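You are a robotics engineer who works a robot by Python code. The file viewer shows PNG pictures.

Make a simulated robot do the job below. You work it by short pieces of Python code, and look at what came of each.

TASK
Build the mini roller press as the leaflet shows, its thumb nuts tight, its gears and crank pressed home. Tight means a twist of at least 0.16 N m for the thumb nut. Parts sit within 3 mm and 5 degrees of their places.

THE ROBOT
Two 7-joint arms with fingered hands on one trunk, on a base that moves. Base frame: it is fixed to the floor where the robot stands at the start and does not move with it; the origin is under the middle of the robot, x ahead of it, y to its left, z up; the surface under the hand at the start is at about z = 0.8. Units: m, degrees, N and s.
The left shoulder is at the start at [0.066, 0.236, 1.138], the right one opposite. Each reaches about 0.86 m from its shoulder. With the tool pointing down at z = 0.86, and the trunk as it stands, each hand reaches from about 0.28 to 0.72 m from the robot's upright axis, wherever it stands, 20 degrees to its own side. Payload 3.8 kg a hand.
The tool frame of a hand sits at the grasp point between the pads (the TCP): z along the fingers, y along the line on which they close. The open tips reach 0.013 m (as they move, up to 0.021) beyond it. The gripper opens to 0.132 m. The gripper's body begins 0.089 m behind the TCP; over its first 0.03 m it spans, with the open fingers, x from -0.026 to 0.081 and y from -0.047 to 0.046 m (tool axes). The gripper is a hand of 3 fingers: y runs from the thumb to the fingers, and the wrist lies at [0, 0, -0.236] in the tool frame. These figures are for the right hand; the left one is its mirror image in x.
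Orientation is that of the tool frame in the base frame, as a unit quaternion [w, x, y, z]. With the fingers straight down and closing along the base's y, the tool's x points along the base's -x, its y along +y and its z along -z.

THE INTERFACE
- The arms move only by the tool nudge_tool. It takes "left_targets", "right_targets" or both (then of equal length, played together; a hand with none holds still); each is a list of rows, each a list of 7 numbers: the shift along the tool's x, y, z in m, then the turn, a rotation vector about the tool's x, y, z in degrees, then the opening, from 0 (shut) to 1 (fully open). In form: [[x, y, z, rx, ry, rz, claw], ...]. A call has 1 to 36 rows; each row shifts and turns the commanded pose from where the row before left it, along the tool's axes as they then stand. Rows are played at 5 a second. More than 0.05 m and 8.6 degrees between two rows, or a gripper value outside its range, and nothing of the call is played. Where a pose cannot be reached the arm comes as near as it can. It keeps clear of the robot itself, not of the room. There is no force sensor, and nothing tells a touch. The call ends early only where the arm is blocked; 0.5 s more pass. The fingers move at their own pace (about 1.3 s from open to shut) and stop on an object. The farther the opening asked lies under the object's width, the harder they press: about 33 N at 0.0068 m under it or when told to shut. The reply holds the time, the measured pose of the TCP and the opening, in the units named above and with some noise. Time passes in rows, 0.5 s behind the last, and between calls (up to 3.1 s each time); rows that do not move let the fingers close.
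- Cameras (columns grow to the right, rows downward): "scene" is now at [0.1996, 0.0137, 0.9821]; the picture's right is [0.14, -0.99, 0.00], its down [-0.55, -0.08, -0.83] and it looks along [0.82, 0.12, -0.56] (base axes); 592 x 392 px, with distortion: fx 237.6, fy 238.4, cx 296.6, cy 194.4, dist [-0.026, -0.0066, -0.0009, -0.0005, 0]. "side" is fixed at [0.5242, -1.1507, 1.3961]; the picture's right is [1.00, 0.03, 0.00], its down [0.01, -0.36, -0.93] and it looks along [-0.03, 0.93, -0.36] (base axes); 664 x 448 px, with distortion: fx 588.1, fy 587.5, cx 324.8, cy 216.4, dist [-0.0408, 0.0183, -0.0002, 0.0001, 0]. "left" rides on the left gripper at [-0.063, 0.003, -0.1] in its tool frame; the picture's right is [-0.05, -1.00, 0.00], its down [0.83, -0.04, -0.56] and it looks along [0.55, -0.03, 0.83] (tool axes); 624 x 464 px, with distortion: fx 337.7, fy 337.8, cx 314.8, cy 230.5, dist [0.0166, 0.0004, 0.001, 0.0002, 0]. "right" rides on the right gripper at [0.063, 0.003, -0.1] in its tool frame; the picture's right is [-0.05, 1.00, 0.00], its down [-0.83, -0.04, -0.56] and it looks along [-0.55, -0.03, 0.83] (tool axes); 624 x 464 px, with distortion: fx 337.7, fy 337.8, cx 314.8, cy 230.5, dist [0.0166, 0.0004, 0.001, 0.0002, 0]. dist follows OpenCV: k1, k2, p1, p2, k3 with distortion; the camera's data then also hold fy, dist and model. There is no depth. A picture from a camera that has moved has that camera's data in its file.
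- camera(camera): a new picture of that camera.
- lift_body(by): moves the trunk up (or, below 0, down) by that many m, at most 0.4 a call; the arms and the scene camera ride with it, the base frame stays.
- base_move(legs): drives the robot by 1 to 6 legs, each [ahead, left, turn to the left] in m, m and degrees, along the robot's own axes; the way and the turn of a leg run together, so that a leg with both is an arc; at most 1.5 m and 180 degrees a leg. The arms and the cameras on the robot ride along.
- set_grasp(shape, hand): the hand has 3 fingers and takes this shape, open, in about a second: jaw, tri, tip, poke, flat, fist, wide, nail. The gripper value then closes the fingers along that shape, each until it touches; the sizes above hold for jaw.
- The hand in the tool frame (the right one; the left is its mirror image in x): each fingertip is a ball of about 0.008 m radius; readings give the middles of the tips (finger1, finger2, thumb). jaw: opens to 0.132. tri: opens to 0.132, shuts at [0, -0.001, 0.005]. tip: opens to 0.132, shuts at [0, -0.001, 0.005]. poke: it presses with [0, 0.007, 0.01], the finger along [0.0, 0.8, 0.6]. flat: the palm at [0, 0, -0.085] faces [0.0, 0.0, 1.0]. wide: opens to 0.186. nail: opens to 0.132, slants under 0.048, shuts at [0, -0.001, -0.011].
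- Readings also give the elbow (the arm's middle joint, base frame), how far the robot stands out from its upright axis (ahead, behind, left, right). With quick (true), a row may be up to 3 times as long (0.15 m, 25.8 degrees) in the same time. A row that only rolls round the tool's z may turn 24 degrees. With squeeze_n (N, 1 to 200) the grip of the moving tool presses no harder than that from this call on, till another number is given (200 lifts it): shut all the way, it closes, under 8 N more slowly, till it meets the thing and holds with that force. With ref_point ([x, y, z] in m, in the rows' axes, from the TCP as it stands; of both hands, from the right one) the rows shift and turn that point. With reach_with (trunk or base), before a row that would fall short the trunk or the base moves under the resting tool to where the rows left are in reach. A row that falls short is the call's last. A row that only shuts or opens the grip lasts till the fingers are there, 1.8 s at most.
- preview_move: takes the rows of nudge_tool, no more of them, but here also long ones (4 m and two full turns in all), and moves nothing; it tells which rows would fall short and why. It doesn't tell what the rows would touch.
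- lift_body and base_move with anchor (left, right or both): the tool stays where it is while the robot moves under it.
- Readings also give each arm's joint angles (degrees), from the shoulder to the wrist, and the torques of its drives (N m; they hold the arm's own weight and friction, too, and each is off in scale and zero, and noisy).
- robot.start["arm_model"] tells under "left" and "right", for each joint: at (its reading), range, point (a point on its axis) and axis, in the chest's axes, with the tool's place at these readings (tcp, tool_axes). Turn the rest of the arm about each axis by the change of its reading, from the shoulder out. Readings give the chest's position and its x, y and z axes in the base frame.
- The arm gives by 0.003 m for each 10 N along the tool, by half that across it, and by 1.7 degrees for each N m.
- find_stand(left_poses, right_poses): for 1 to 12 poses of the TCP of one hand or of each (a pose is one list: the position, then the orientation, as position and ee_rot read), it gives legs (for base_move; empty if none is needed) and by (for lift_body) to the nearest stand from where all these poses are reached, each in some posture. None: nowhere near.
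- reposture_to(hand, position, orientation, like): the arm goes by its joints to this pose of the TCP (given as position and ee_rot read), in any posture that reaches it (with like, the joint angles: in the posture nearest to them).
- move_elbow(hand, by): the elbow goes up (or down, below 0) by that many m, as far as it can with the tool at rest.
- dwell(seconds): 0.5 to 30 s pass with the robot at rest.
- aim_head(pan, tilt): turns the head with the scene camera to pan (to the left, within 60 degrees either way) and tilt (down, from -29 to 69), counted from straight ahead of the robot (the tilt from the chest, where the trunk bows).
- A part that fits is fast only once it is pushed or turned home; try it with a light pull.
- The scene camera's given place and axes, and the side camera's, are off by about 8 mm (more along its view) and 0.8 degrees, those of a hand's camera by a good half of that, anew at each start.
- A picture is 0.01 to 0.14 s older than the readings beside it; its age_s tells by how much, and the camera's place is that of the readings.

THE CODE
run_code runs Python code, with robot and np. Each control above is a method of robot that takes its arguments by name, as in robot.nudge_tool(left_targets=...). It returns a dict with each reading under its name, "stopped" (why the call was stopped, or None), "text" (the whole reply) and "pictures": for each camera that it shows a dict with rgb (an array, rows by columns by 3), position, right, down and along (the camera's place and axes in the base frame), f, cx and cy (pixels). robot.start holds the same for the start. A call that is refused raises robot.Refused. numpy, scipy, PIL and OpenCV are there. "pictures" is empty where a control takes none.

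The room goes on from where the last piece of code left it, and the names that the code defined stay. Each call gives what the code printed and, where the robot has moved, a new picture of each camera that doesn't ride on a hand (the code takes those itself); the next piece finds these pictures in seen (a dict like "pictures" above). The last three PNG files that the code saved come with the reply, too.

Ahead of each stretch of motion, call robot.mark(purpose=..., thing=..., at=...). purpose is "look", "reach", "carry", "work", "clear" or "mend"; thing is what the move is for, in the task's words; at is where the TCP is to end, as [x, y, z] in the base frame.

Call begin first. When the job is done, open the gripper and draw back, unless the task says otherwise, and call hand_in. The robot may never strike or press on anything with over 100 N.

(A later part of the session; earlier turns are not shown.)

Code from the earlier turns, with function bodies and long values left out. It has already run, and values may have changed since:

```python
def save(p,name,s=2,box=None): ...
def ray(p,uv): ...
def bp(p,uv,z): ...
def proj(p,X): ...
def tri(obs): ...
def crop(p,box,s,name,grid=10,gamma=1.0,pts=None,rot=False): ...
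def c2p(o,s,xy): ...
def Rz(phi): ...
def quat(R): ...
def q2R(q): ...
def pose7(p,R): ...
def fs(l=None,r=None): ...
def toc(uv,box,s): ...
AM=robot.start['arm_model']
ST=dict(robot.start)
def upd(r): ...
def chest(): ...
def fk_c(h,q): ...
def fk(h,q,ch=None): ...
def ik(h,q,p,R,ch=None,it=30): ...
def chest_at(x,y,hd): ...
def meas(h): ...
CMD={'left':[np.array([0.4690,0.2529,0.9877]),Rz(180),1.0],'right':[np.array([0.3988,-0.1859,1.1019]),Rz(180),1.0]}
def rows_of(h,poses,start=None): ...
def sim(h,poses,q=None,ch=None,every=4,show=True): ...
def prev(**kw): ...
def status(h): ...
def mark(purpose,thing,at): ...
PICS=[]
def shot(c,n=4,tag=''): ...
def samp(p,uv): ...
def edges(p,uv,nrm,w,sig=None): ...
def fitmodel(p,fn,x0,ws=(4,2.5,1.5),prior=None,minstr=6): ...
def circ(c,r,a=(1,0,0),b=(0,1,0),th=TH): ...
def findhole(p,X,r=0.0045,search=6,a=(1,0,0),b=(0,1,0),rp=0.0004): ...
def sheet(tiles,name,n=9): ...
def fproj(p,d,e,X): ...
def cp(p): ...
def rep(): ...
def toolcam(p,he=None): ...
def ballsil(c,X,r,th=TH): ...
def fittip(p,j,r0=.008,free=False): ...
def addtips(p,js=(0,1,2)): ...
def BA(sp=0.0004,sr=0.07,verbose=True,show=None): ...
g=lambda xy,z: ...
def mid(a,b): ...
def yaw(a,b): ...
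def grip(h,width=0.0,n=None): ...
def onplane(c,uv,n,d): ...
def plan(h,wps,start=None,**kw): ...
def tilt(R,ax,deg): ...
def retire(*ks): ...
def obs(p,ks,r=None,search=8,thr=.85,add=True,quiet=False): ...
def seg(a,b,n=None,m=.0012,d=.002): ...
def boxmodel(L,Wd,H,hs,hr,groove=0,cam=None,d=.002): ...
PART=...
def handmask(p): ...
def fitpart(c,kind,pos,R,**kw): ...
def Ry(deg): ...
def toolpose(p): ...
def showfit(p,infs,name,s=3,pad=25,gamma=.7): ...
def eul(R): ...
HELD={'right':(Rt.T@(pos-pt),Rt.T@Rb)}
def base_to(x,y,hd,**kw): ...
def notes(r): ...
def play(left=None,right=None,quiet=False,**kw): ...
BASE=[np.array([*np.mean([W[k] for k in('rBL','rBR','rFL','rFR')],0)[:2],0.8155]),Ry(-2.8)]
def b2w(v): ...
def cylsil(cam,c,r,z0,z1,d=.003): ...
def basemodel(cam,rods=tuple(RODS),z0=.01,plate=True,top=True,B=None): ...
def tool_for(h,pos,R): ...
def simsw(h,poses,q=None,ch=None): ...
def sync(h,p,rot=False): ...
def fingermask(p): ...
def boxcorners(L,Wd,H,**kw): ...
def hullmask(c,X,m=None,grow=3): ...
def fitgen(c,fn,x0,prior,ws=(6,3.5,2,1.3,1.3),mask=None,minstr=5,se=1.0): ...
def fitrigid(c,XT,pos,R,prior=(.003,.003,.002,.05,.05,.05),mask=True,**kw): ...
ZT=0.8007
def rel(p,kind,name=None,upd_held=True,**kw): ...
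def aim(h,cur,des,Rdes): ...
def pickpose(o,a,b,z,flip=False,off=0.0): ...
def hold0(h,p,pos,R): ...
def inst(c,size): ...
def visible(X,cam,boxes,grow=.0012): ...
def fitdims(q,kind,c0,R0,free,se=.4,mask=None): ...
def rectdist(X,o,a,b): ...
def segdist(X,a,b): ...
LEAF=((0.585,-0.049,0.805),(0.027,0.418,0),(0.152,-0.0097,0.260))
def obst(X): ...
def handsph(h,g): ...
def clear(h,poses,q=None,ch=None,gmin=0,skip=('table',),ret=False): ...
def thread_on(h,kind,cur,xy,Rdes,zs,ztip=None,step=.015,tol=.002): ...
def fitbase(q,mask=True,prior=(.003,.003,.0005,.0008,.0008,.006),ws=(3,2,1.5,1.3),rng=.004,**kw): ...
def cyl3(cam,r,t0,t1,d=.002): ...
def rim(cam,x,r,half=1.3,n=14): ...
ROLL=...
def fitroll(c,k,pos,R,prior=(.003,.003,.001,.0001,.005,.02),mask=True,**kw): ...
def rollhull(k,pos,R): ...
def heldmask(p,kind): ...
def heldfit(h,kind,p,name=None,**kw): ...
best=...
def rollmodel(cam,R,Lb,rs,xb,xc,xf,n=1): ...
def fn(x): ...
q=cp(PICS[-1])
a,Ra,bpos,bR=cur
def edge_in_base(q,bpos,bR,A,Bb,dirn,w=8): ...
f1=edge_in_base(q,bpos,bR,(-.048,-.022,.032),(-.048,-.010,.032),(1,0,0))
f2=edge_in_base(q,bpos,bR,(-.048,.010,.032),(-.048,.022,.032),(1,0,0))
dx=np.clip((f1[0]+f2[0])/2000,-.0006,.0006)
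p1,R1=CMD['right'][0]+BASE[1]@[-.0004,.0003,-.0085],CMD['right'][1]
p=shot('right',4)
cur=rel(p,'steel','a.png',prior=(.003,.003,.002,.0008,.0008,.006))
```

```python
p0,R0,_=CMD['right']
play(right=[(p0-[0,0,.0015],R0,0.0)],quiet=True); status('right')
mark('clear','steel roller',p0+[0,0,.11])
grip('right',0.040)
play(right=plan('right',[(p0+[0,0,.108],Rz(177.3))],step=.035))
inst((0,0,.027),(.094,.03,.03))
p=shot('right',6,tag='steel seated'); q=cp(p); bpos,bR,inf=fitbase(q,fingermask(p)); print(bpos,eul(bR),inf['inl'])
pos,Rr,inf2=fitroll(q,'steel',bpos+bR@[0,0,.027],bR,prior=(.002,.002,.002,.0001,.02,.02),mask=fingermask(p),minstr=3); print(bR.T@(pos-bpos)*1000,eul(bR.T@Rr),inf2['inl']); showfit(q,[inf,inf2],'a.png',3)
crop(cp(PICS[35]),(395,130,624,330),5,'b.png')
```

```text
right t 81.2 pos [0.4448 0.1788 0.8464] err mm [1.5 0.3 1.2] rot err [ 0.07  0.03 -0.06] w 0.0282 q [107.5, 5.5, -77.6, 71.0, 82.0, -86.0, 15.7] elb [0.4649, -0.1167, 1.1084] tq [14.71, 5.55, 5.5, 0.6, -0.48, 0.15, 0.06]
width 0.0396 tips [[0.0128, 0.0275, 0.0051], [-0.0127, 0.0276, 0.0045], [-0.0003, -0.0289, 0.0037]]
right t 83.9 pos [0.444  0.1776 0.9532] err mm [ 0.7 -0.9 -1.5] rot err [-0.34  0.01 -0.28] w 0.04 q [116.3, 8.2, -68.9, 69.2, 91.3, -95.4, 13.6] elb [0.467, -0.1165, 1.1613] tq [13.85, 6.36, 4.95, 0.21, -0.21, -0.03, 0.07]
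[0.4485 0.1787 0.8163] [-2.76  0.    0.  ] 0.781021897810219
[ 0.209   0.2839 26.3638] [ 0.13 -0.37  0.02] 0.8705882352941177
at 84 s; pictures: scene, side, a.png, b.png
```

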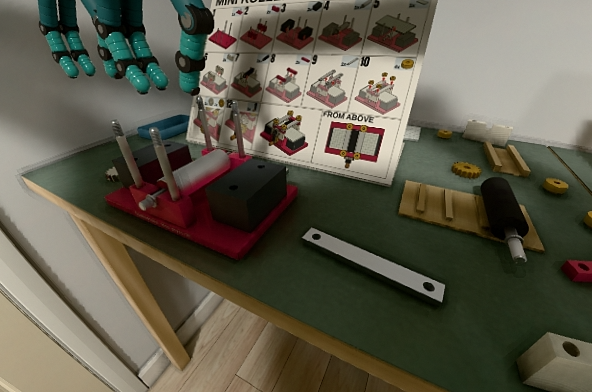

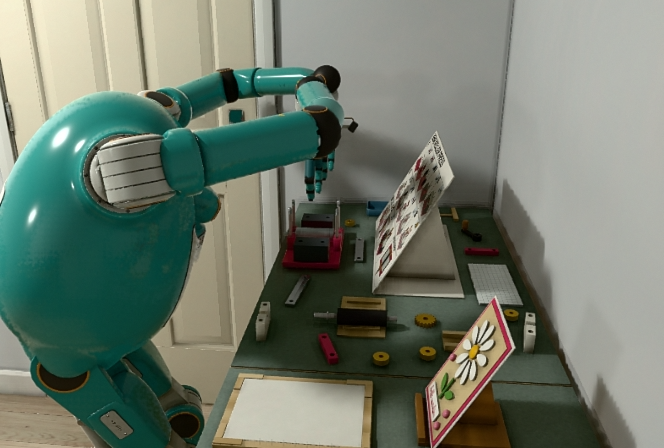

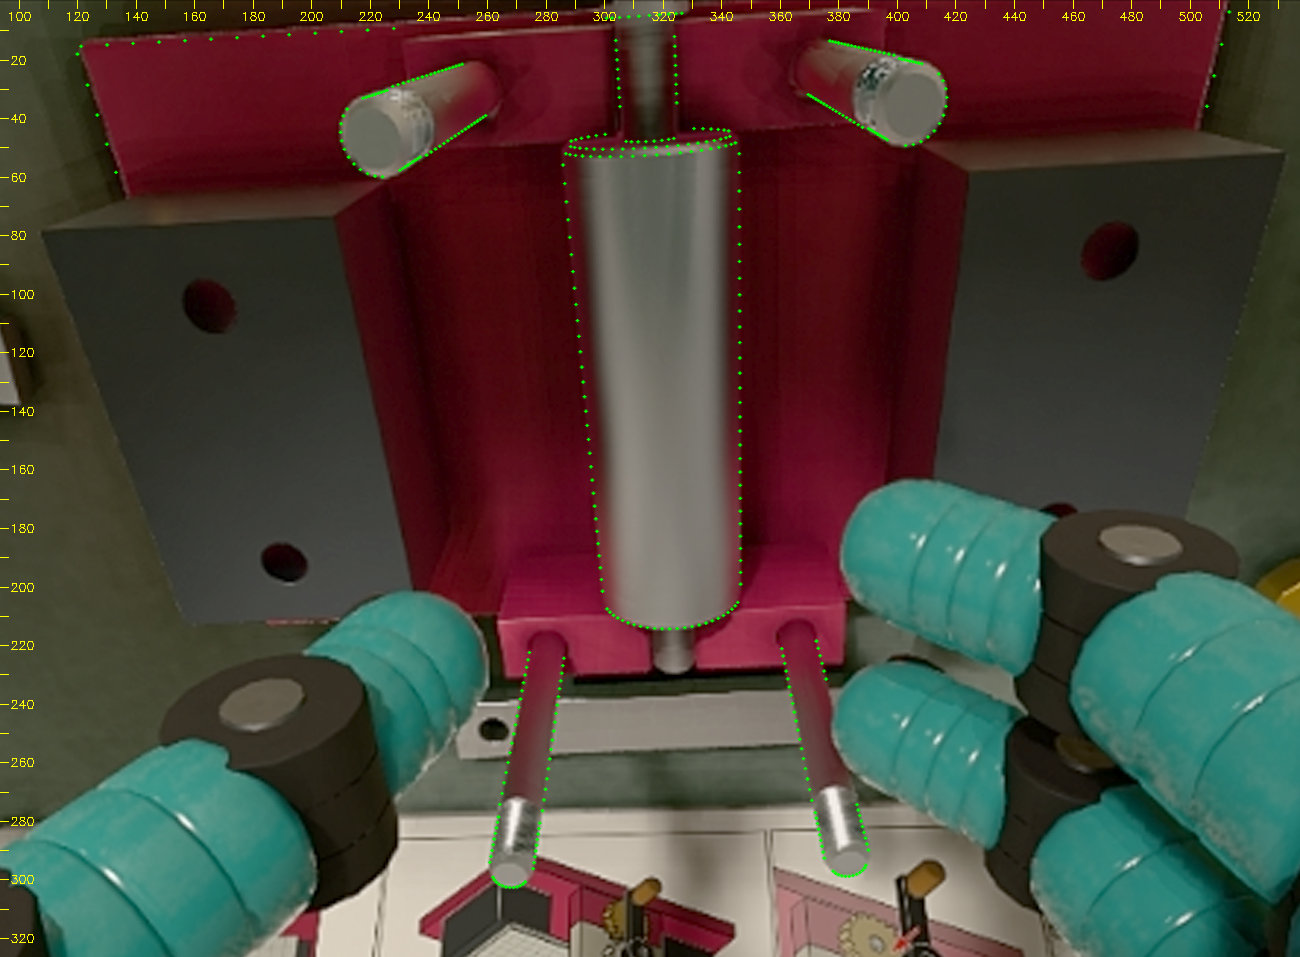

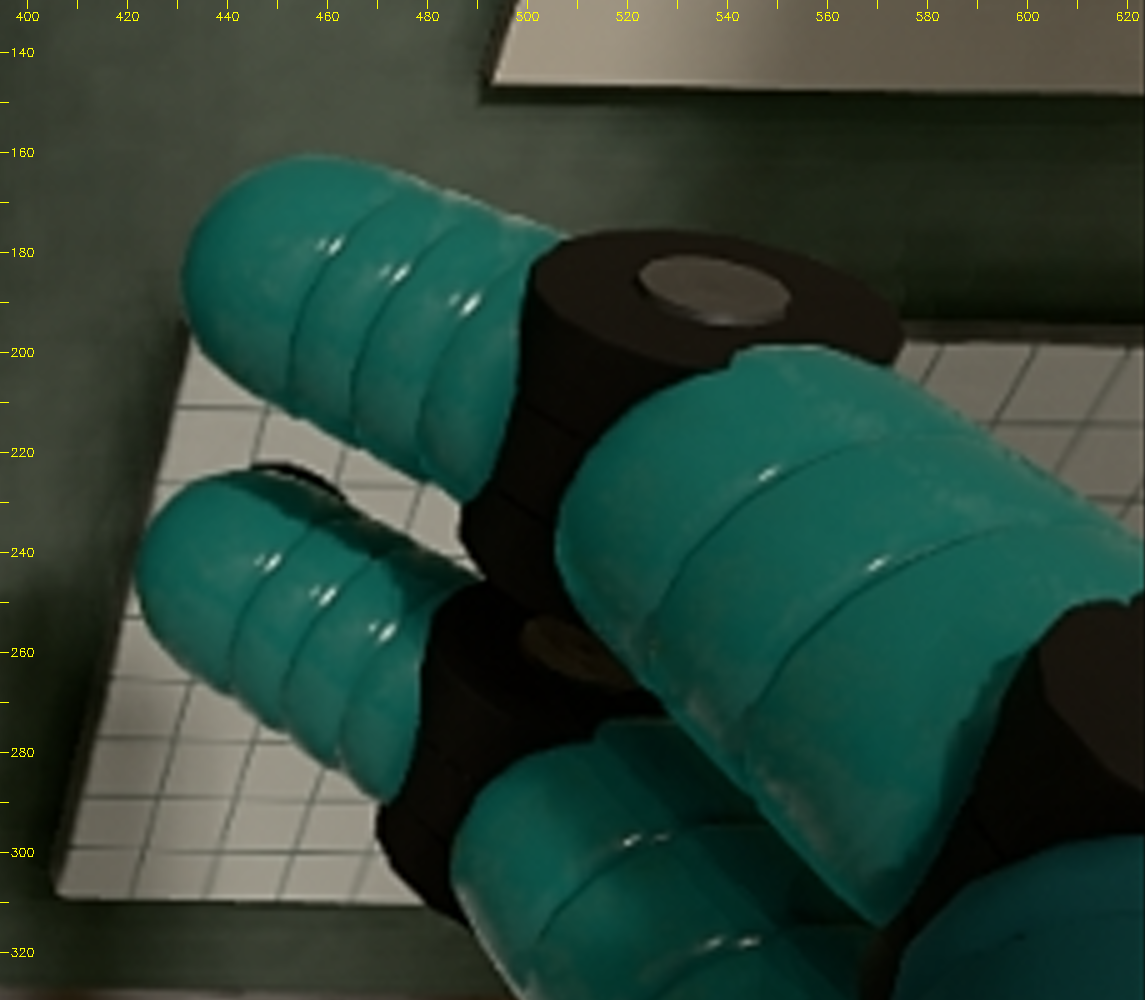

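```python
q35=cp(PICS[35]); 
X,e=tri([(q35,c2p((395,130),5,(58,895))),(cp(PICS[3]),c2p((220,240),6,(950,713))),(cp(PICS[4]),(193,388.5)),(cp(PICS[1]),c2p((245,255),5,(1391,248)))]); print('mat far right',X,e)
PART['mat']=dict(L=.19,Wd=.09,H=.004,hs=0,hr=0)
zm=.8047
cs=[bp(cp(PICS[1]),c2p((245,255),5,q),zm) for q in [(1115,44),(1305,48),(1391,248)]]; print(cs, bp(q35,c2p((395,130),5,(195,337)),zm))
for zz in(.8037,.8047,.8057,.8067): print(zz,bp(q35,c2p((395,130),5,(1100,346)),zz)[:2],bp(q35,c2p((395,130),5,(1100,326)),ZT)[:2])
print('leaflet base corner',bp(q35,c2p((395,130),5,(493,83)),.805))
# leaflet top right corner from the side view and the scene view
sc=PICS[16]; print(sc['cam']); save(sc,'a.png',4,(380,0,470,60))
print(tri([(cp(PICS[1]),c2p((400,120),7,(380,396))),(cp(PICS[0]),(381,0))]))
p=cp(PICS[1]); n=np.cross(LEAF[1],LEAF[2]); 
def onl(q,uv): d=ray(q,uv)[0]; return q['position']+d*((np.array(LEAF[0])-q['position'])@n)/(d@n)
print([onl(cp(sc),u) for u in [(391.5,186),(437,0),(186.5,139)]], proj(p,np.array(LEAF[0])+LEAF[2]),c2p((400,120),7,(380,396)),proj(p,np.array(LEAF[0])+LEAF[2]+LEAF[1]),c2p((400,120),7,(255,78)))
```

```text
mat far right [ 0.8876 -0.0941  0.8051] [array([ 0.3, -1.1]), array([-0.1, -0.4]), array([-0.5,  1.7]), array([-0.1,  0.5])]
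[array([0.8126, 0.1014, 0.8047]), array([0.9009, 0.0996, 0.8047]), array([ 0.8886, -0.0912,  0.8047])] [ 0.8018 -0.0887  0.8047]
0.8037 [0.8076 0.0098] [0.8068 0.0116]
0.8047 [0.807  0.0088] [0.8068 0.0116]
0.8057 [0.8064 0.0079] [0.8068 0.0116]
0.8067 [0.8058 0.0069] [0.8068 0.0116]
leaflet base corner [ 0.7741 -0.0638  0.805 ]
scene
(array([ 0.7353, -0.0594,  1.0549]), [array([0.2, 5.2]), array([-0.8, -6.8])])
[array([ 0.5843, -0.0528,  0.8042]), array([ 0.7189, -0.0587,  1.0342]), array([0.6126, 0.369 , 0.8059])] [455.2751 176.3067] [453.8571 176.1429] [438.3281 129.9995] [436.     130.7143]
at 84 s; pictures: a.png
```

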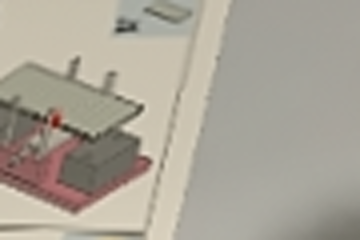

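```python
LEAF=((0.5843,-0.0528,0.8045),(0.0283,0.4218,0),(0.151,-0.0085,0.2615))
def swivel(h,q,p,R,dz,ch=None):
    """raise the elbow by dz with the tool at rest"""
    q=np.array(q,float); q,e,pts=ik(h,q,p,R,ch); z0=pts[3][2]; lim=np.array(AM[h]['range'])
    for _ in range(200):
        p1,R1,pts,axs=fk(h,q,ch); rem=z0+dz-pts[3][2]
        if abs(rem)<.002: break
        J=np.c_[np.cross(axs,p1-pts),axs].T; n=np.linalg.svd(J)[2][-1]
        de=(np.cross(axs[:3],pts[3]-pts[:3])*n[:3,None]).sum(0)[2]
        if abs(de)<.004: break
        q2=q+n*np.sign(de*rem)*1.5
        if (q2<lim[:,0]+2).any() or (q2>lim[:,1]-2).any(): break
        q,e,pts=ik(h,q2,p,R,ch)
    return q
MC=np.array([0.851,0.004,0.8047]); Rm_=Rz(-93.4)
pA=plan('right',[((0.50,0.0,0.965),Rz(-150)),((0.60,-0.17,0.95),Rz(-120)),((0.72,-0.18,0.93),Rm_,.104)],step=.04)
qA=sim('right',pA,show=False)[-1][0]
pB=plan('right',[((0.85,-0.15,0.90),),((MC[0],-0.06,0.86),),((MC[0],MC[1],0.85),),((MC[0],MC[1],0.8135),)],start=pA[-1],step=.03)
x0,y0,h0=ST['robot x, y, heading']
for st in [(0.185,-0.12,35),(0.185,-0.08,35),(0.18,-0.10,45),(0.175,-0.07,45),(0.17,-0.12,55),(0.17,-0.07,55)]:
    q=qA
    for t in np.linspace(0,1,12): ch=chest_at(x0+(st[0]-x0)*t,y0+(st[1]-y0)*t,h0+(st[2]-h0)*t); q,e,pts=ik('right',q,*pA[-1][:2],ch)
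    for dz in(0,.08,.14):
        q1=swivel('right',q,*pA[-1][:2],dz,ch); print(st,dz,end=' '); clear('right',pB,q1,ch)
    print('   left',[np.round(v,3) for v in fk('left',ST['left_joint angles'],ch)[2][[3,5]]])
```

```text
(0.185, -0.12, 35) 0 right n 14 ikerr 0.0000 q end [  87.   53.  -66.   64.   84.  -84. -113.] elbow [ 0.693 -0.248  1.085] {'hand-prop': (3, 13), 'hand-backwall': (11, 6), 'arm-leaflet': (19, 13)}
(0.185, -0.12, 35) 0.08 right n 14 ikerr 0.0000 q end [ 116.   50. -127.   64.  128.  -57. -121.] elbow [ 0.685 -0.198  1.195] {'hand-prop': (3, 13), 'hand-backwall': (11, 6), 'arm-leaflet': (22, 13)}
(0.185, -0.12, 35) 0.14 right n 14 ikerr 0.0000 q end [ 117.   50. -129.   63.  130.  -56. -122.] elbow [ 0.683 -0.195  1.198] {'hand-prop': (3, 13), 'hand-backwall': (11, 6), 'arm-leaflet': (22, 13)}
   left [array([0.104, 0.437, 1.164]), array([0.401, 0.427, 1.195])]
(0.185, -0.08, 35) 0 right n 14 ikerr 0.0000 q end [  84.   60.  -65.   71.   85.  -83. -113.] elbow [ 0.695 -0.248  1.089] {'hand-prop': (3, 13), 'hand-backwall': (11, 6), 'arm-leaflet': (19, 13)}
(0.185, -0.08, 35) 0.08 right n 14 ikerr 0.0000 q end [ 119.   56. -132.   71.  129.  -53. -122.] elbow [ 0.687 -0.186  1.212] {'hand-prop': (3, 13), 'hand-backwall': (11, 6), 'arm-leaflet': (26, 13)}
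(0.185, -0.08, 35) 0.14 right n 14 ikerr 0.0000 q end [ 119.   56. -132.   71.  129.  -53. -122.] elbow [ 0.687 -0.186  1.212] {'hand-prop': (3, 13), 'hand-backwall': (11, 6), 'arm-leaflet': (26, 13)}
   left [array([0.104, 0.477, 1.164]), array([0.401, 0.467, 1.195])]
(0.18, -0.1, 45) 0 right n 14 ikerr 0.0000 q end [  77.   74.  -64.   79.   89.  -79. -109.] elbow [ 0.714 -0.256  1.106] {'hand-prop': (3, 13), 'hand-backwall': (11, 6), 'arm-leaflet': (28, 13)}
(0.18, -0.1, 45) 0.08 right n 14 ikerr 0.0215 q end [ -62.  146.   51.   75.  123.  -53. -118.] elbow [ 0.681 -0.22   1.213] {'hand-prop': (3, 13), 'hand-backwall': (11, 6), 'arm-leaflet': (25, 13)}
(0.18, -0.1, 45) 0.14 right n 14 ikerr 0.0214 q end [ -63.  146.   52.   75.  123.  -54. -118.] elbow [ 0.681 -0.221  1.212] {'hand-prop': (3, 13), 'hand-backwall': (11, 6), 'arm-leaflet': (24, 13)}
   left [array([0.003, 0.435, 1.164]), array([0.298, 0.476, 1.195])]
(0.175, -0.07, 45) 0 right n 14 ikerr 0.0000 q end [  75.   78.  -64.   81.   90.  -77. -111.] elbow [ 0.706 -0.249  1.114] {'hand-prop': (3, 13), 'hand-backwall': (11, 6), 'arm-leaflet': (24, 13)}
(0.175, -0.07, 45) 0.08 right n 14 ikerr 0.0002 q end [ -66.  147.   52.   69.  126.  -56. -123.] elbow [ 0.678 -0.188  1.202] {'hand-prop': (3, 13), 'hand-backwall': (11, 6), 'arm-leaflet': (21, 13)}
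(0.175, -0.07, 45) 0.14 right n 14 ikerr 0.0002 q end [ -65.  147.   51.   69.  127.  -56. -124.] elbow [ 0.678 -0.186  1.203] {'hand-prop': (3, 13), 'hand-backwall': (11, 6), 'arm-leaflet': (21, 13)}
   left [array([-0.002,  0.465,  1.164]), array([0.293, 0.506, 1.195])]
(0.17, -0.12, 55) 0 right n 14 ikerr 0.0001 q end [  72.   87.  -67.   84.   95.  -73. -108.] elbow [ 0.72  -0.251  1.137] {'hand-prop': (3, 13), 'hand-backwall': (11, 6), 'arm-leaflet': (30, 13)}
(0.17, -0.12, 55) 0.08 right n 14 ikerr 0.0001 q end [  50.   77.  -29.   82.   80.  -88. -109.] elbow [ 0.713 -0.261  1.065] {'hand-prop': (3, 13), 'hand-backwall': (11, 6), 'arm-leaflet': (28, 12)}
(0.17, -0.12, 55) 0.14 right n 14 ikerr 0.0001 q end [  50.   77.  -29.   82.   80.  -88. -109.] elbow [ 0.713 -0.261  1.065] {'hand-prop': (3, 13), 'hand-backwall': (11, 6), 'arm-leaflet': (28, 12)}
   left [array([-0.097,  0.376,  1.164]), array([0.186, 0.468, 1.195])]
(0.17, -0.07, 55) 0 right n 14 ikerr 0.0001 q end [  69.   95.  -69.   89.   99.  -67. -111.] elbow [ 0.711 -0.237  1.16 ] {'hand-prop': (3, 13), 'hand-backwall': (11, 6), 'arm-leaflet': (28, 13)}
(0.17, -0.07, 55) 0.08 right n 14 ikerr 0.0001 q end [  59.   93.  -57.   89.   96.  -71. -110.] elbow [ 0.711 -0.243  1.145] {'hand-prop': (3, 13), 'hand-backwall': (11, 6), 'arm-leaflet': (27, 13)}
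(0.17, -0.07, 55) 0.14 right n 14 ikerr 0.0001 q end [  59.   93.  -57.   89.   96.  -71. -110.] elbow [ 0.711 -0.243  1.145] {'hand-prop': (3, 13), 'hand-backwall': (11, 6), 'arm-leaflet': (27, 13)}
   left [array([-0.097,  0.426,  1.164]), array([0.186, 0.518, 1.195])]
at 84 s; pictures: none, as the robot has not moved
```

```python
print('prop foot',tri([(cp(PICS[1]),c2p((400,120),7,(385,1113))),(cp(PICS[4]),(297.5,382.5))]),bp(cp(PICS[1]),c2p((400,120),7,(385,1113)),.805))
crop(cp(PICS[4]),(230,320,330,440),8,'a.png',gamma=.7)
crop(q35,(250,300,520,380),5,'b.png',gamma=.7)
crop(shot('side',8),(420,100,600,330),5,'c.png',gamma=.7)
```

```text
prop foot (array([0.7695, 0.0237, 0.8041]), [array([ 0.1, -0.2]), array([ 0. , -0.4])]) [0.7687 0.0207 0.805 ]
at 84 s; pictures: a.png, b.png, c.png
```

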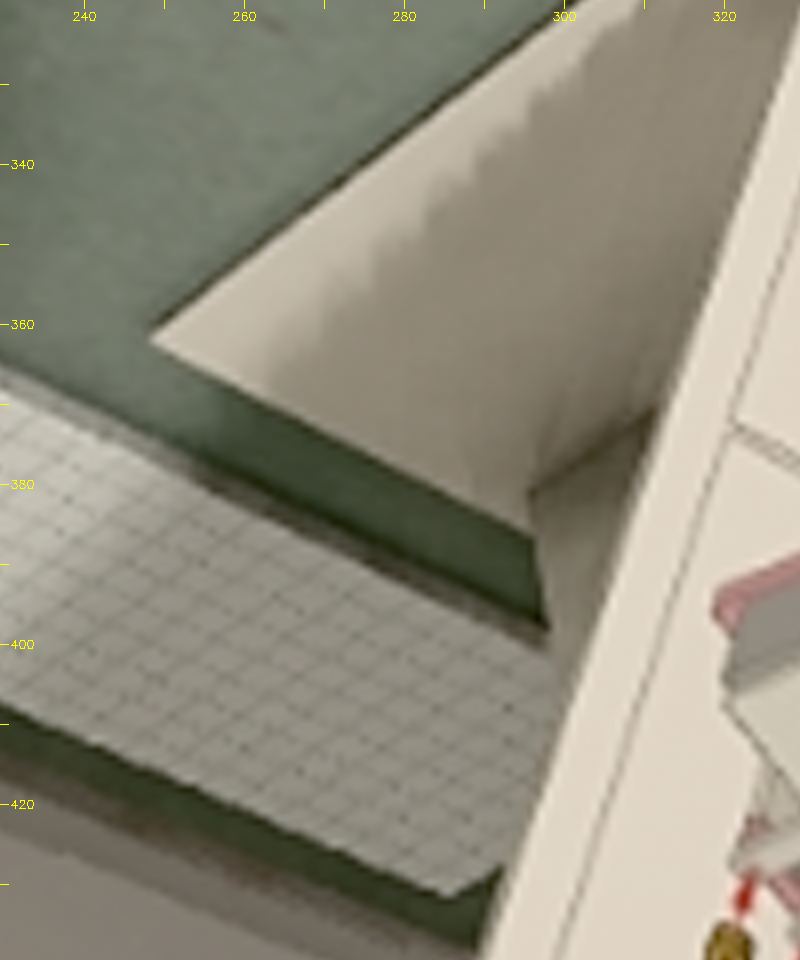

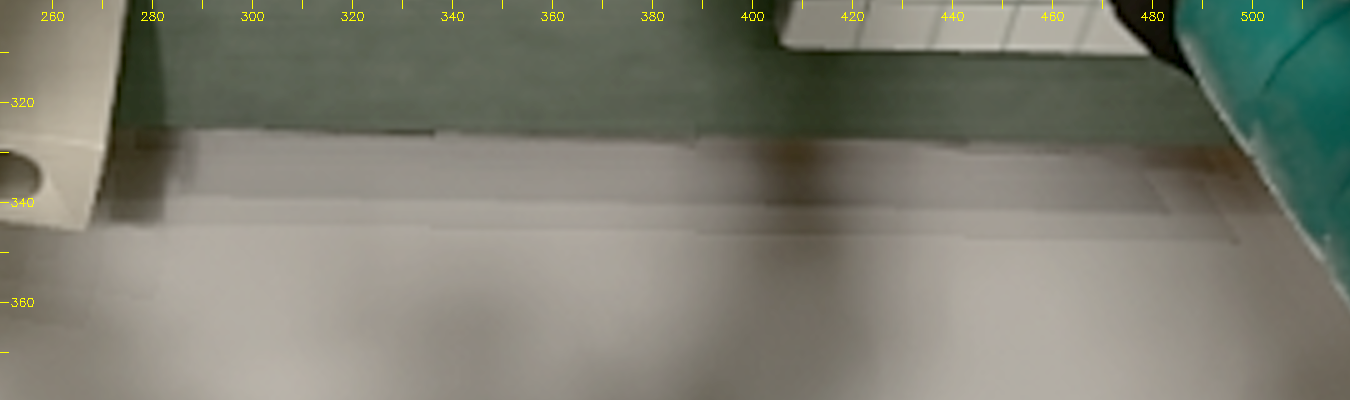

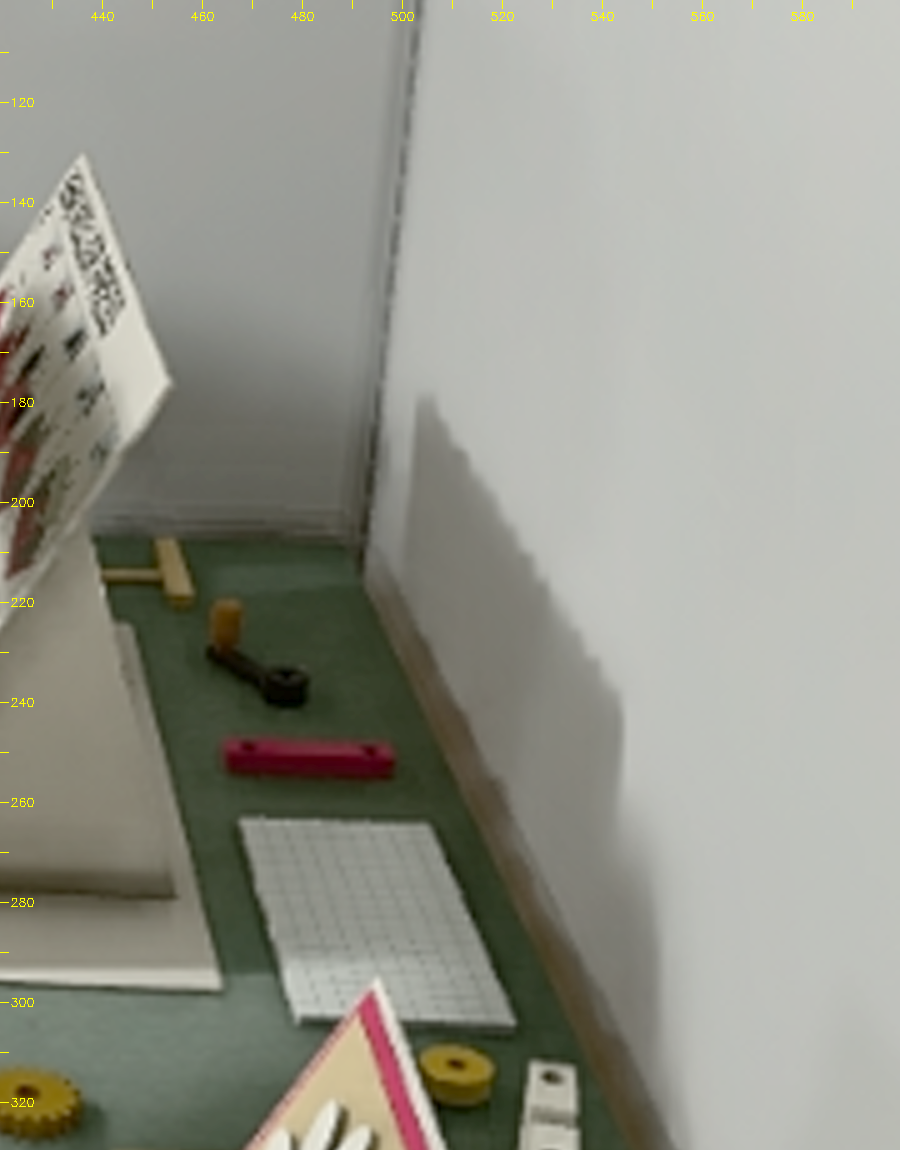

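```python
sd=cp(PICS[-1])
print('table back edge',bp(q35,[[300,325.3],[440,328]],ZT),bp(cp(PICS[3]),[[250,363.3],[420,364.7]],ZT))
print('table left edge',bp(cp(PICS[18]),[[204,3],[183,140]],ZT),bp(cp(PICS[36]),[[158,3],[147,140]],ZT))
for uv in [(492,210),(503.5,102)]:
    d=ray(sd,uv)[0]; print([ (sd['position']+d*(y-sd['position'][1])/d[1]).round(4) for y in(.49,.50,.51,.52,.54)])
print(bp(sd,(490.5,208.5),ZT), bp(sd,(545,325),ZT))
crop(cp(PICS[46]),(0,0,320,464),2.5,'a.png',gamma=.7)
```

```text
table back edge [[ 0.9083 -0.1691  0.8007]
 [ 0.915  -0.0656  0.8007]] [[ 0.898  -0.3337  0.8007]
 [ 0.9178 -0.0122  0.8007]]
table left edge [[0.5121 0.5246 0.8007]
 [0.4179 0.5293 0.8007]] [[0.5141 0.5249 0.8007]
 [0.4474 0.5281 0.8007]]
[array([0.9588, 0.49  , 0.7974]), array([0.9614, 0.5   , 0.7938]), array([0.964 , 0.51  , 0.7901]), array([0.9666, 0.52  , 0.7865]), array([0.9719, 0.54  , 0.7793])]
[array([0.9599, 0.49  , 1.1165]), array([0.9625, 0.5   , 1.1148]), array([0.9652, 0.51  , 1.1131]), array([0.9678, 0.52  , 1.1115]), array([0.9731, 0.54  , 1.1081])]
[0.9549 0.4938 0.8007] [ 0.9116 -0.1656  0.8007]
at 84 s; pictures: a.png
```

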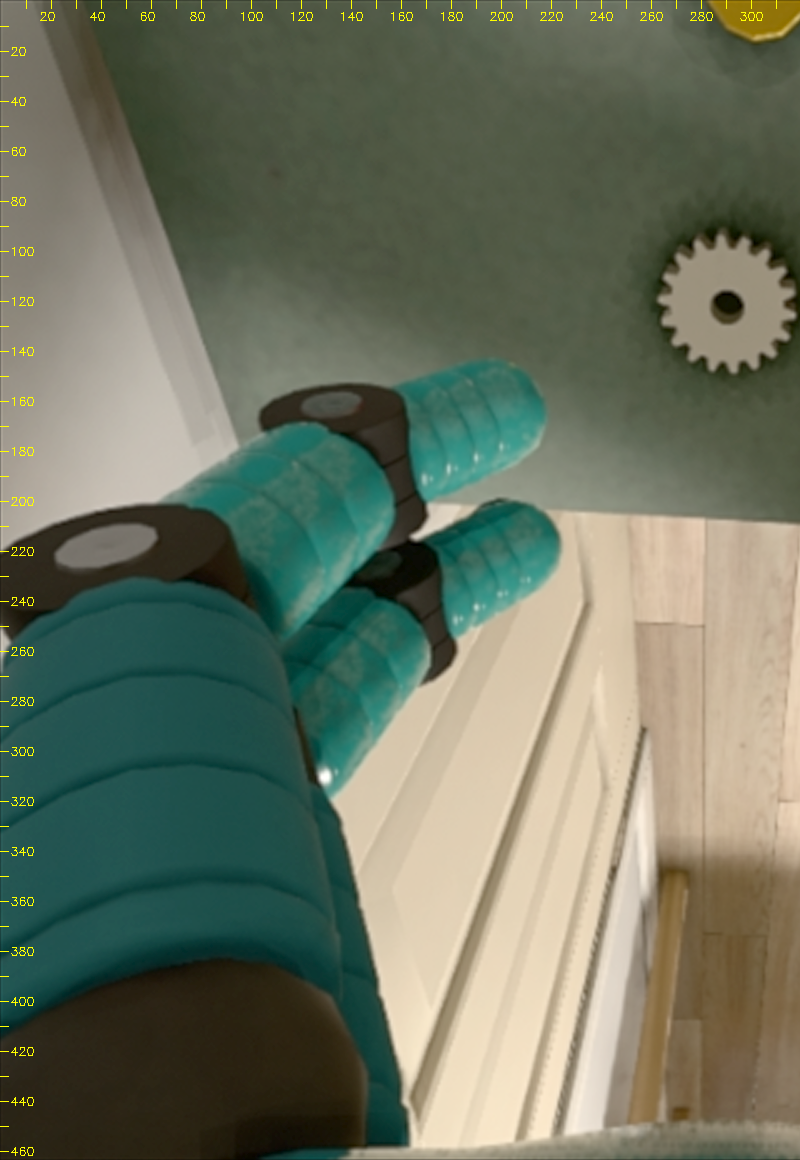

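```python
_obst=obst
def obst(X):
    D=_obst(X); D['backwall']=0.928+0.062*X[:,1]-X[:,0]; D['leftwall']=0.548-0.058*(X[:,0]-.3)-X[:,1]
    D['prop']=rectdist(X,(0.769,0.023,0.805),(0.017,0.27,0),(-0.06,0.004,0.215)); return D
sync('right',PICS[58],rot=True) if PICS[58]['cam']=='right' else print([ (p['id'],p['cam']) for p in PICS[-5:]])
pA=plan('right',[((0.50,0.0,0.965),Rz(-150)),((0.60,-0.17,0.95),Rz(-120)),((0.73,-0.19,0.93),Rm_,.095)],step=.04)
pl=plan('left',[((0.47,0.39,0.99),)],step=.02)
clear('right',pA); clear('left',pl); prev(right=pA)
mark('reach','mat',(MC[0],MC[1],0.8135))
play(right=pA,left=pl)
base_to(0.18,-0.11,42,anchor='both')
p=shot('right'); save(p,'a.png',2)
```

```text
[(56, 'right'), (57, 'right'), (58, 'scene'), (59, 'right'), (60, 'side')]
right n 15 ikerr 0.0002 q end [  96.   58.  -63.   72.   88.  -95. -126.] elbow [ 0.519 -0.401  1.14 ] {'hand-rods': (35, 1)}
left n 5 ikerr 0.0002 q end [ 89.  84. -55.  94. -83. 100. -75.] elbow [0.185 0.451 1.176] {'arm-leftwall': (37, 4)}
every row is in reach
left t 87.4 pos [0.4702 0.3902 0.9892] err mm [ 0.2  0.2 -0.8] rot err [ 0.11 -0.06  0.16] w 0.0656 q [89.5, 84.2, -55.3, 94.5, -82.5, 99.4, -75.1] elb [0.1835, 0.4546, 1.1765] tq [11.0, 7.97, 7.1, -0.2, -0.04, 0.07, -0.26]
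right t 87.4 pos [ 0.7292 -0.1896  0.9292] err mm [-0.8  0.4 -0.8] rot err [-0.33 -0.15 -0.16] w 0.0934 q [96.4, 57.8, -63.3, 72.9, 88.3, -95.2, -125.3] elb [0.5162, -0.4018, 1.1429] tq [14.91, 8.03, 4.58, 1.08, -0.29, 0.09, 0.12]
STOPPED: stopped in leg 1: the robot was blocked (the scanner: something stands in the base's way); the commanded pose is now the measured one
base [0.1185, -0.1074, 25.2] [0.614, 0.28, 0.537, 0.56] chest [0.1395, -0.0984, 1.1311]
NOTE ["stopped in leg 1: the robot was blocked (the scanner: something stands in the base's way); the commanded pose is now the measured one"]
left t 91.8 pos [0.4695 0.3913 0.9897] err mm [-0.5  1.3 -0.3] rot err [ 0.11 -0.06  0.16] w 0.0656 q [93.8, 72.6, -56.4, 91.0, -85.6, 101.7, -77.5] elb [0.1833, 0.442, 1.1665] tq [13.41, 7.23, 7.1, 0.19, -0.06, 0.06, -0.23]
right t 91.8 pos [ 0.7294 -0.1903  0.9287] err mm [-0.6 -0.3 -1.3] rot err [-0.25 -0.07 -0.16] w 0.0942 q [86.9, 78.0, -59.9, 95.4, 93.2, -91.8, -113.2] elb [0.5668, -0.4438, 1.1559] tq [11.47, 9.32, 5.29, 0.26, -0.23, 0.03, 0.07]
at 92 s; pictures: scene, side, a.png
```

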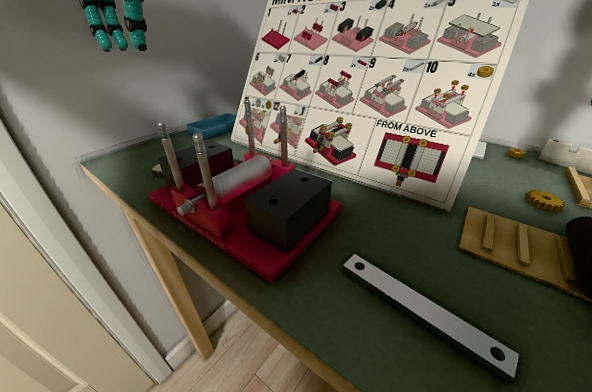

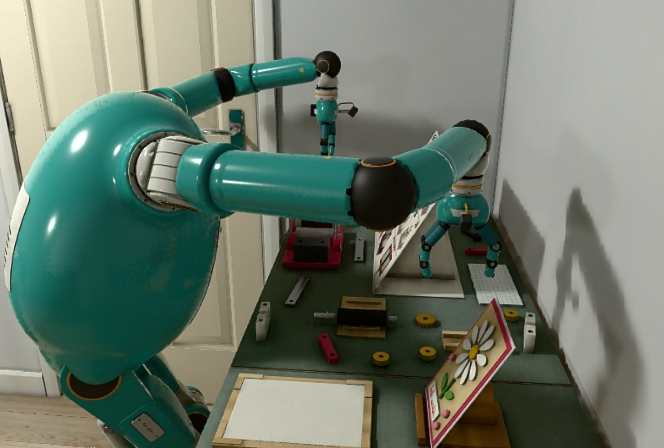

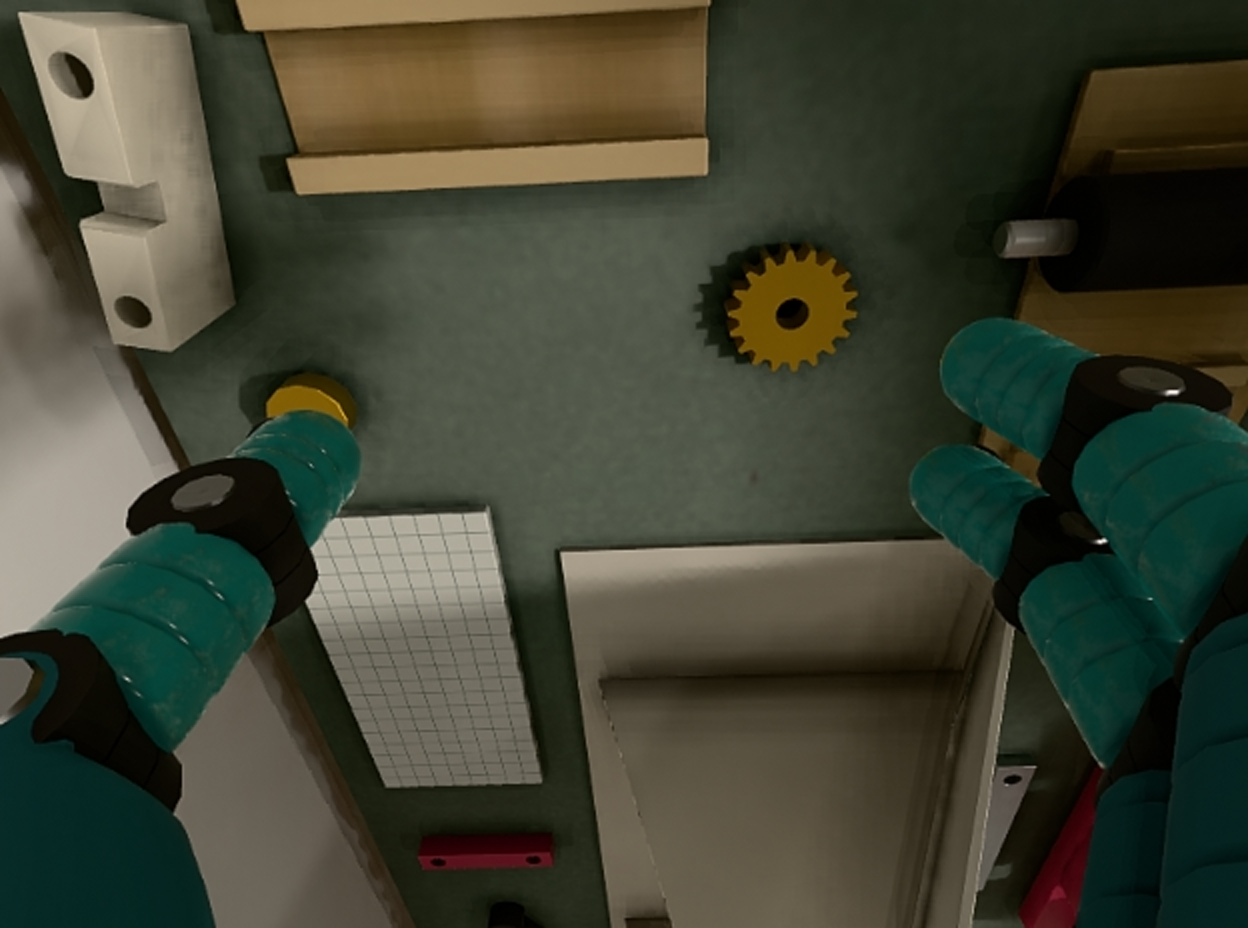

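```python
for h in CMD: CMD[h][0],CMD[h][1]=meas(h)
sync('right',PICS[-1],rot=True)
crop(PICS[0],(340,260,592,392),5,'a.png',gamma=.6)
crop(PICS[5],(440,0,624,240),4,'b.png',gamma=.6)
q=cp(PICS[0])
for uv in [(511,311),(437,390),(545,320),(490,390),(393,305),(410,305)]:
    d=ray(q,uv)[0]; print(uv,[(q['position']+d*(x-q['position'][0])/d[0]).round(3) for x in(.36,.38,.40)],bp(q,uv,0).round(3))
print('toe',bp(cp(PICS[5]),[[495,52],[520,50],[478,125]],.03), bp(cp(PICS[4]),[[495,20]],.03))
print('left leg foot',bp(q,(170,385),0))
```

```text
sync right [-0.6  0.7  0.4] [ 0.11 -0.02  0.12]
(511, 311) [array([ 0.36 , -0.211,  0.731]), array([ 0.38 , -0.236,  0.701]), array([ 0.4  , -0.261,  0.672])] [ 0.861 -0.84   0.   ]
(437, 390) [array([ 0.36 , -0.211,  0.478]), array([ 0.38 , -0.236,  0.42 ]), array([ 0.4  , -0.261,  0.363])] [ 0.526 -0.419  0.   ]
(545, 320) [array([ 0.36 , -0.257,  0.718]), array([ 0.38 , -0.288,  0.687]), array([ 0.4  , -0.318,  0.657])] [ 0.83 -0.97  0.  ]
(490, 390) [array([ 0.36 , -0.292,  0.501]), array([ 0.38 , -0.326,  0.446]), array([ 0.4  , -0.36 ,  0.391])] [ 0.542 -0.604  0.   ]
(393, 305) [array([ 0.36 , -0.08 ,  0.719]), array([ 0.38 , -0.09 ,  0.688]), array([ 0.4  , -0.101,  0.658])] [ 0.832 -0.323 -0.   ]
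(410, 305) [array([ 0.36 , -0.099,  0.723]), array([ 0.38 , -0.112,  0.693]), array([ 0.4  , -0.124,  0.663])] [ 0.841 -0.399  0.   ]
toe [[-0.0199 -0.1415  0.03  ]
 [-0.0827 -0.1369  0.03  ]
 [-0.0022  0.0461  0.03  ]] [[0.1025 0.1482 0.03  ]]
left leg foot [0.4131 0.4922 0.    ]
at 92 s; pictures: a.png, b.png
```

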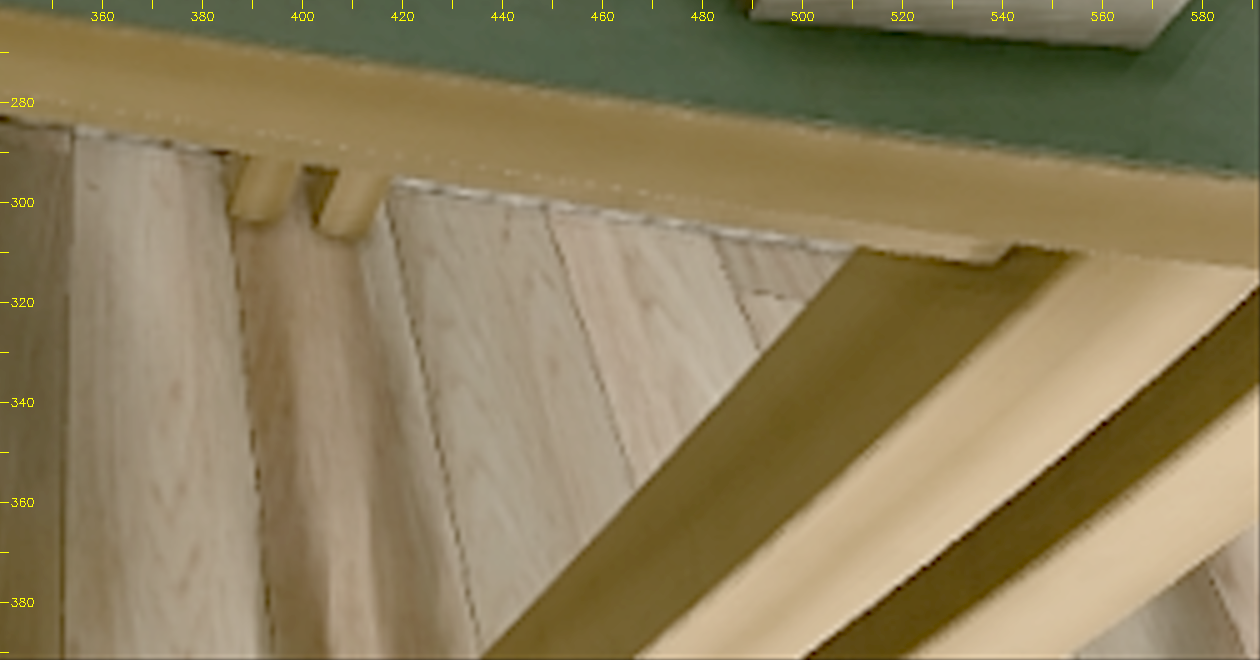

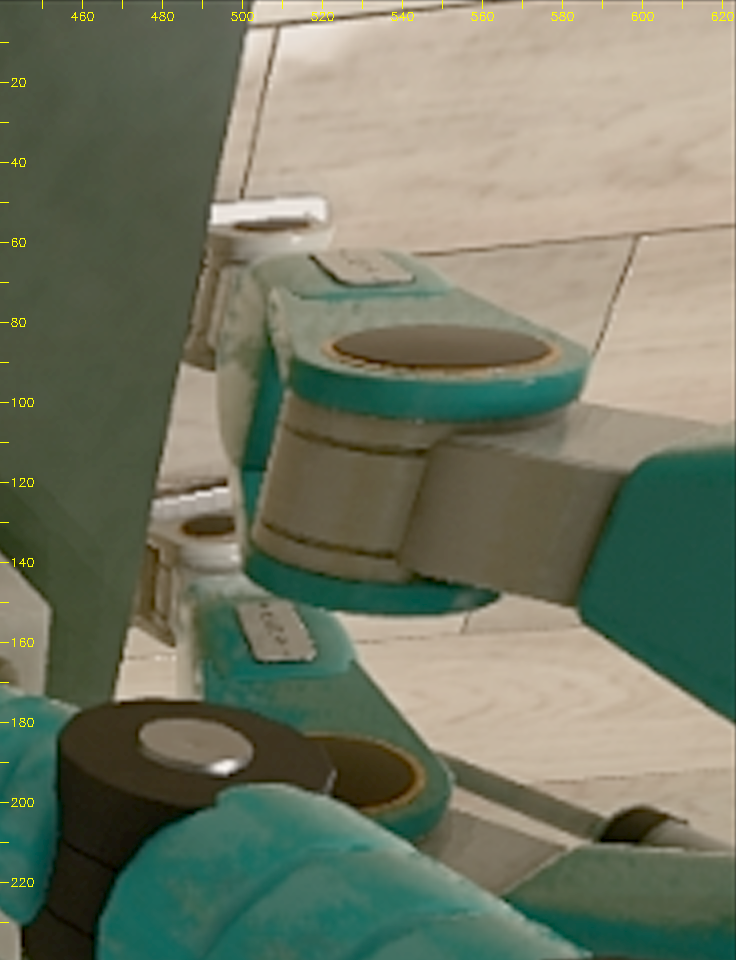

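```python
def anch(h,st,q=None,pose=None,n=12):
    x0,y0,h0=ST['robot x, y, heading']; q=np.array(ST[h+'_joint angles']) if q is None else q; pose=pose or CMD[h]
    for t in np.linspace(0,1,n): ch=chest_at(x0+(st[0]-x0)*t,y0+(st[1]-y0)*t,h0+(st[2]-h0)*t); q,e,pts=ik(h,q,pose[0],pose[1],ch)
    return q,ch
pl=plan('left',[((0.58,0.385,0.99),)],step=.03); ql=clear('left',pl,ret=True)[-1][0]
pB=plan('right',[((0.835,-0.15,0.90),),((0.84,-0.06,0.86),),((0.844,MC[1],0.845),),((0.849,MC[1],0.8135),)],step=.03)
for st in [(0.175,-0.01,35),(0.175,-0.01,42),(0.18,-0.02,48),(0.175,-0.02,55)]:
    q,ch=anch('right',st); print(st); clear('right',pB,q,ch); clear('right',pB,swivel('right',q,*CMD['right'][:2],.05,ch),ch)
    q,ch=anch('left',st,ql,pl[-1]); clear('left',[pl[-1]],q,ch)
```

```text
left n 6 ikerr 0.0002 q end [103.  52. -61.  60. -93. 103. -88.] elbow [0.29  0.379 1.167] {}
(0.175, -0.01, 35)
right n 13 ikerr 0.0001 q end [  79.   70.  -65.   78.   87.  -80. -116.] elbow [ 0.681 -0.238  1.102] {'hand-prop': (15, 12), 'hand-backwall': (4, 12), 'arm-leaflet': (11, 12), 'arm-backwall': (38, 12)}
right n 13 ikerr 0.0001 q end [  64.   61.  -35.   77.   70.  -95. -118.] elbow [ 0.668 -0.233  1.034] {'hand-prop': (15, 12), 'hand-backwall': (4, 12), 'arm-leaflet': (7, 10), 'arm-backwall': (38, 12)}
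left n 1 ikerr 0.0000 q end [105.  43. -61.  78. -90. 104. -70.] elbow [0.304 0.469 1.161] {'arm-leftwall': (13, 0)}
(0.175, -0.01, 42)
right n 13 ikerr 0.0001 q end [  74.   82.  -65.   86.   91.  -75. -113.] elbow [ 0.693 -0.239  1.126] {'hand-prop': (15, 12), 'hand-backwall': (4, 12), 'arm-leaflet': (17, 12), 'arm-backwall': (38, 12)}
right n 13 ikerr 0.0001 q end [  56.   74.  -36.   85.   79.  -88. -114.] elbow [ 0.684 -0.245  1.066] {'hand-prop': (15, 12), 'hand-backwall': (4, 12), 'arm-leaflet': (14, 11), 'arm-backwall': (38, 12)}
left n 1 ikerr 0.0000 q end [109.  32. -62.  67. -92. 103. -76.] elbow [0.296 0.44  1.165] {'arm-leftwall': (43, 0)}
(0.18, -0.02, 48)
right n 13 ikerr 0.0001 q end [  70.   91.  -68.   92.   95.  -70. -111.] elbow [ 0.706 -0.238  1.152] {'hand-prop': (15, 12), 'hand-backwall': (4, 12), 'arm-leaflet': (25, 12), 'arm-backwall': (38, 12)}
right n 13 ikerr 0.0001 q end [  48.   84.  -36.   91.   86.  -81. -111.] elbow [ 0.701 -0.251  1.098] {'hand-prop': (15, 12), 'hand-backwall': (4, 12), 'arm-leaflet': (21, 11), 'arm-backwall': (38, 12)}
left n 1 ikerr 0.0000 q end [112.  23. -63.  57. -93. 102. -83.] elbow [0.29  0.405 1.17 ] {}
(0.175, -0.02, 55)
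right n 13 ikerr 0.0001 q end [  78.  103.  -86.   96.  102.  -60. -113.] elbow [ 0.706 -0.215  1.195] {'hand-prop': (15, 12), 'hand-backwall': (4, 12), 'arm-leaflet': (28, 12), 'arm-backwall': (38, 12)}
right n 13 ikerr 0.0001 q end [  71.  103.  -79.   96.  102.  -61. -113.] elbow [ 0.706 -0.217  1.191] {'hand-prop': (15, 12), 'hand-backwall': (4, 12), 'arm-leaflet': (28, 12), 'arm-backwall': (38, 12)}
left n 1 ikerr 0.0000 q end [118.   9. -64.  38. -94. 100. -94.] elbow [0.29  0.35  1.179] {}
at 92 s; pictures: none, as the robot has not moved
```

```python
play(left=pl)
base_to(0.178,-0.018,48,anchor='both')
p=shot('right'); save(p,'a.png',2)
```

```text
left t 93.4 pos [0.579  0.3844 0.9901] err mm [-1.  -0.6  0.1] rot err [-0.11  0.    0.  ] w 0.0656 q [103.2, 52.1, -61.1, 59.7, -93.1, 102.6, -88.1] elb [0.2889, 0.3786, 1.1679] tq [17.67, 7.01, 5.89, 0.39, -0.15, 0.06, -0.27]
base [0.1833, -0.0199, 48.0] [0.635, 0.28, 0.302, 0.59] chest [0.1928, -0.0019, 1.133]
left t 97.2 pos [0.5794 0.3843 0.9905] err mm [-0.6 -0.7  0.5] rot err [0.12 0.11 0.11] w 0.0656 q [112.7, 23.0, -63.9, 56.8, -92.6, 101.7, -83.2] elb [0.2932, 0.405, 1.172] tq [17.87, 6.96, 5.8, 0.91, -0.05, 0.11, -0.19]
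right t 97.2 pos [ 0.7294 -0.19    0.9289] err mm [ 0.6 -0.4 -0.2] rot err [-0.12 -0.14  0.12] w 0.0942 q [68.7, 139.8, -77.8, 125.7, 112.9, -58.7, -128.3] elb [0.5329, -0.3642, 1.3141] tq [1.61, 9.72, 3.78, -2.57, -0.27, -0.06, 0.11]
at 97 s; pictures: scene, side, a.png
```

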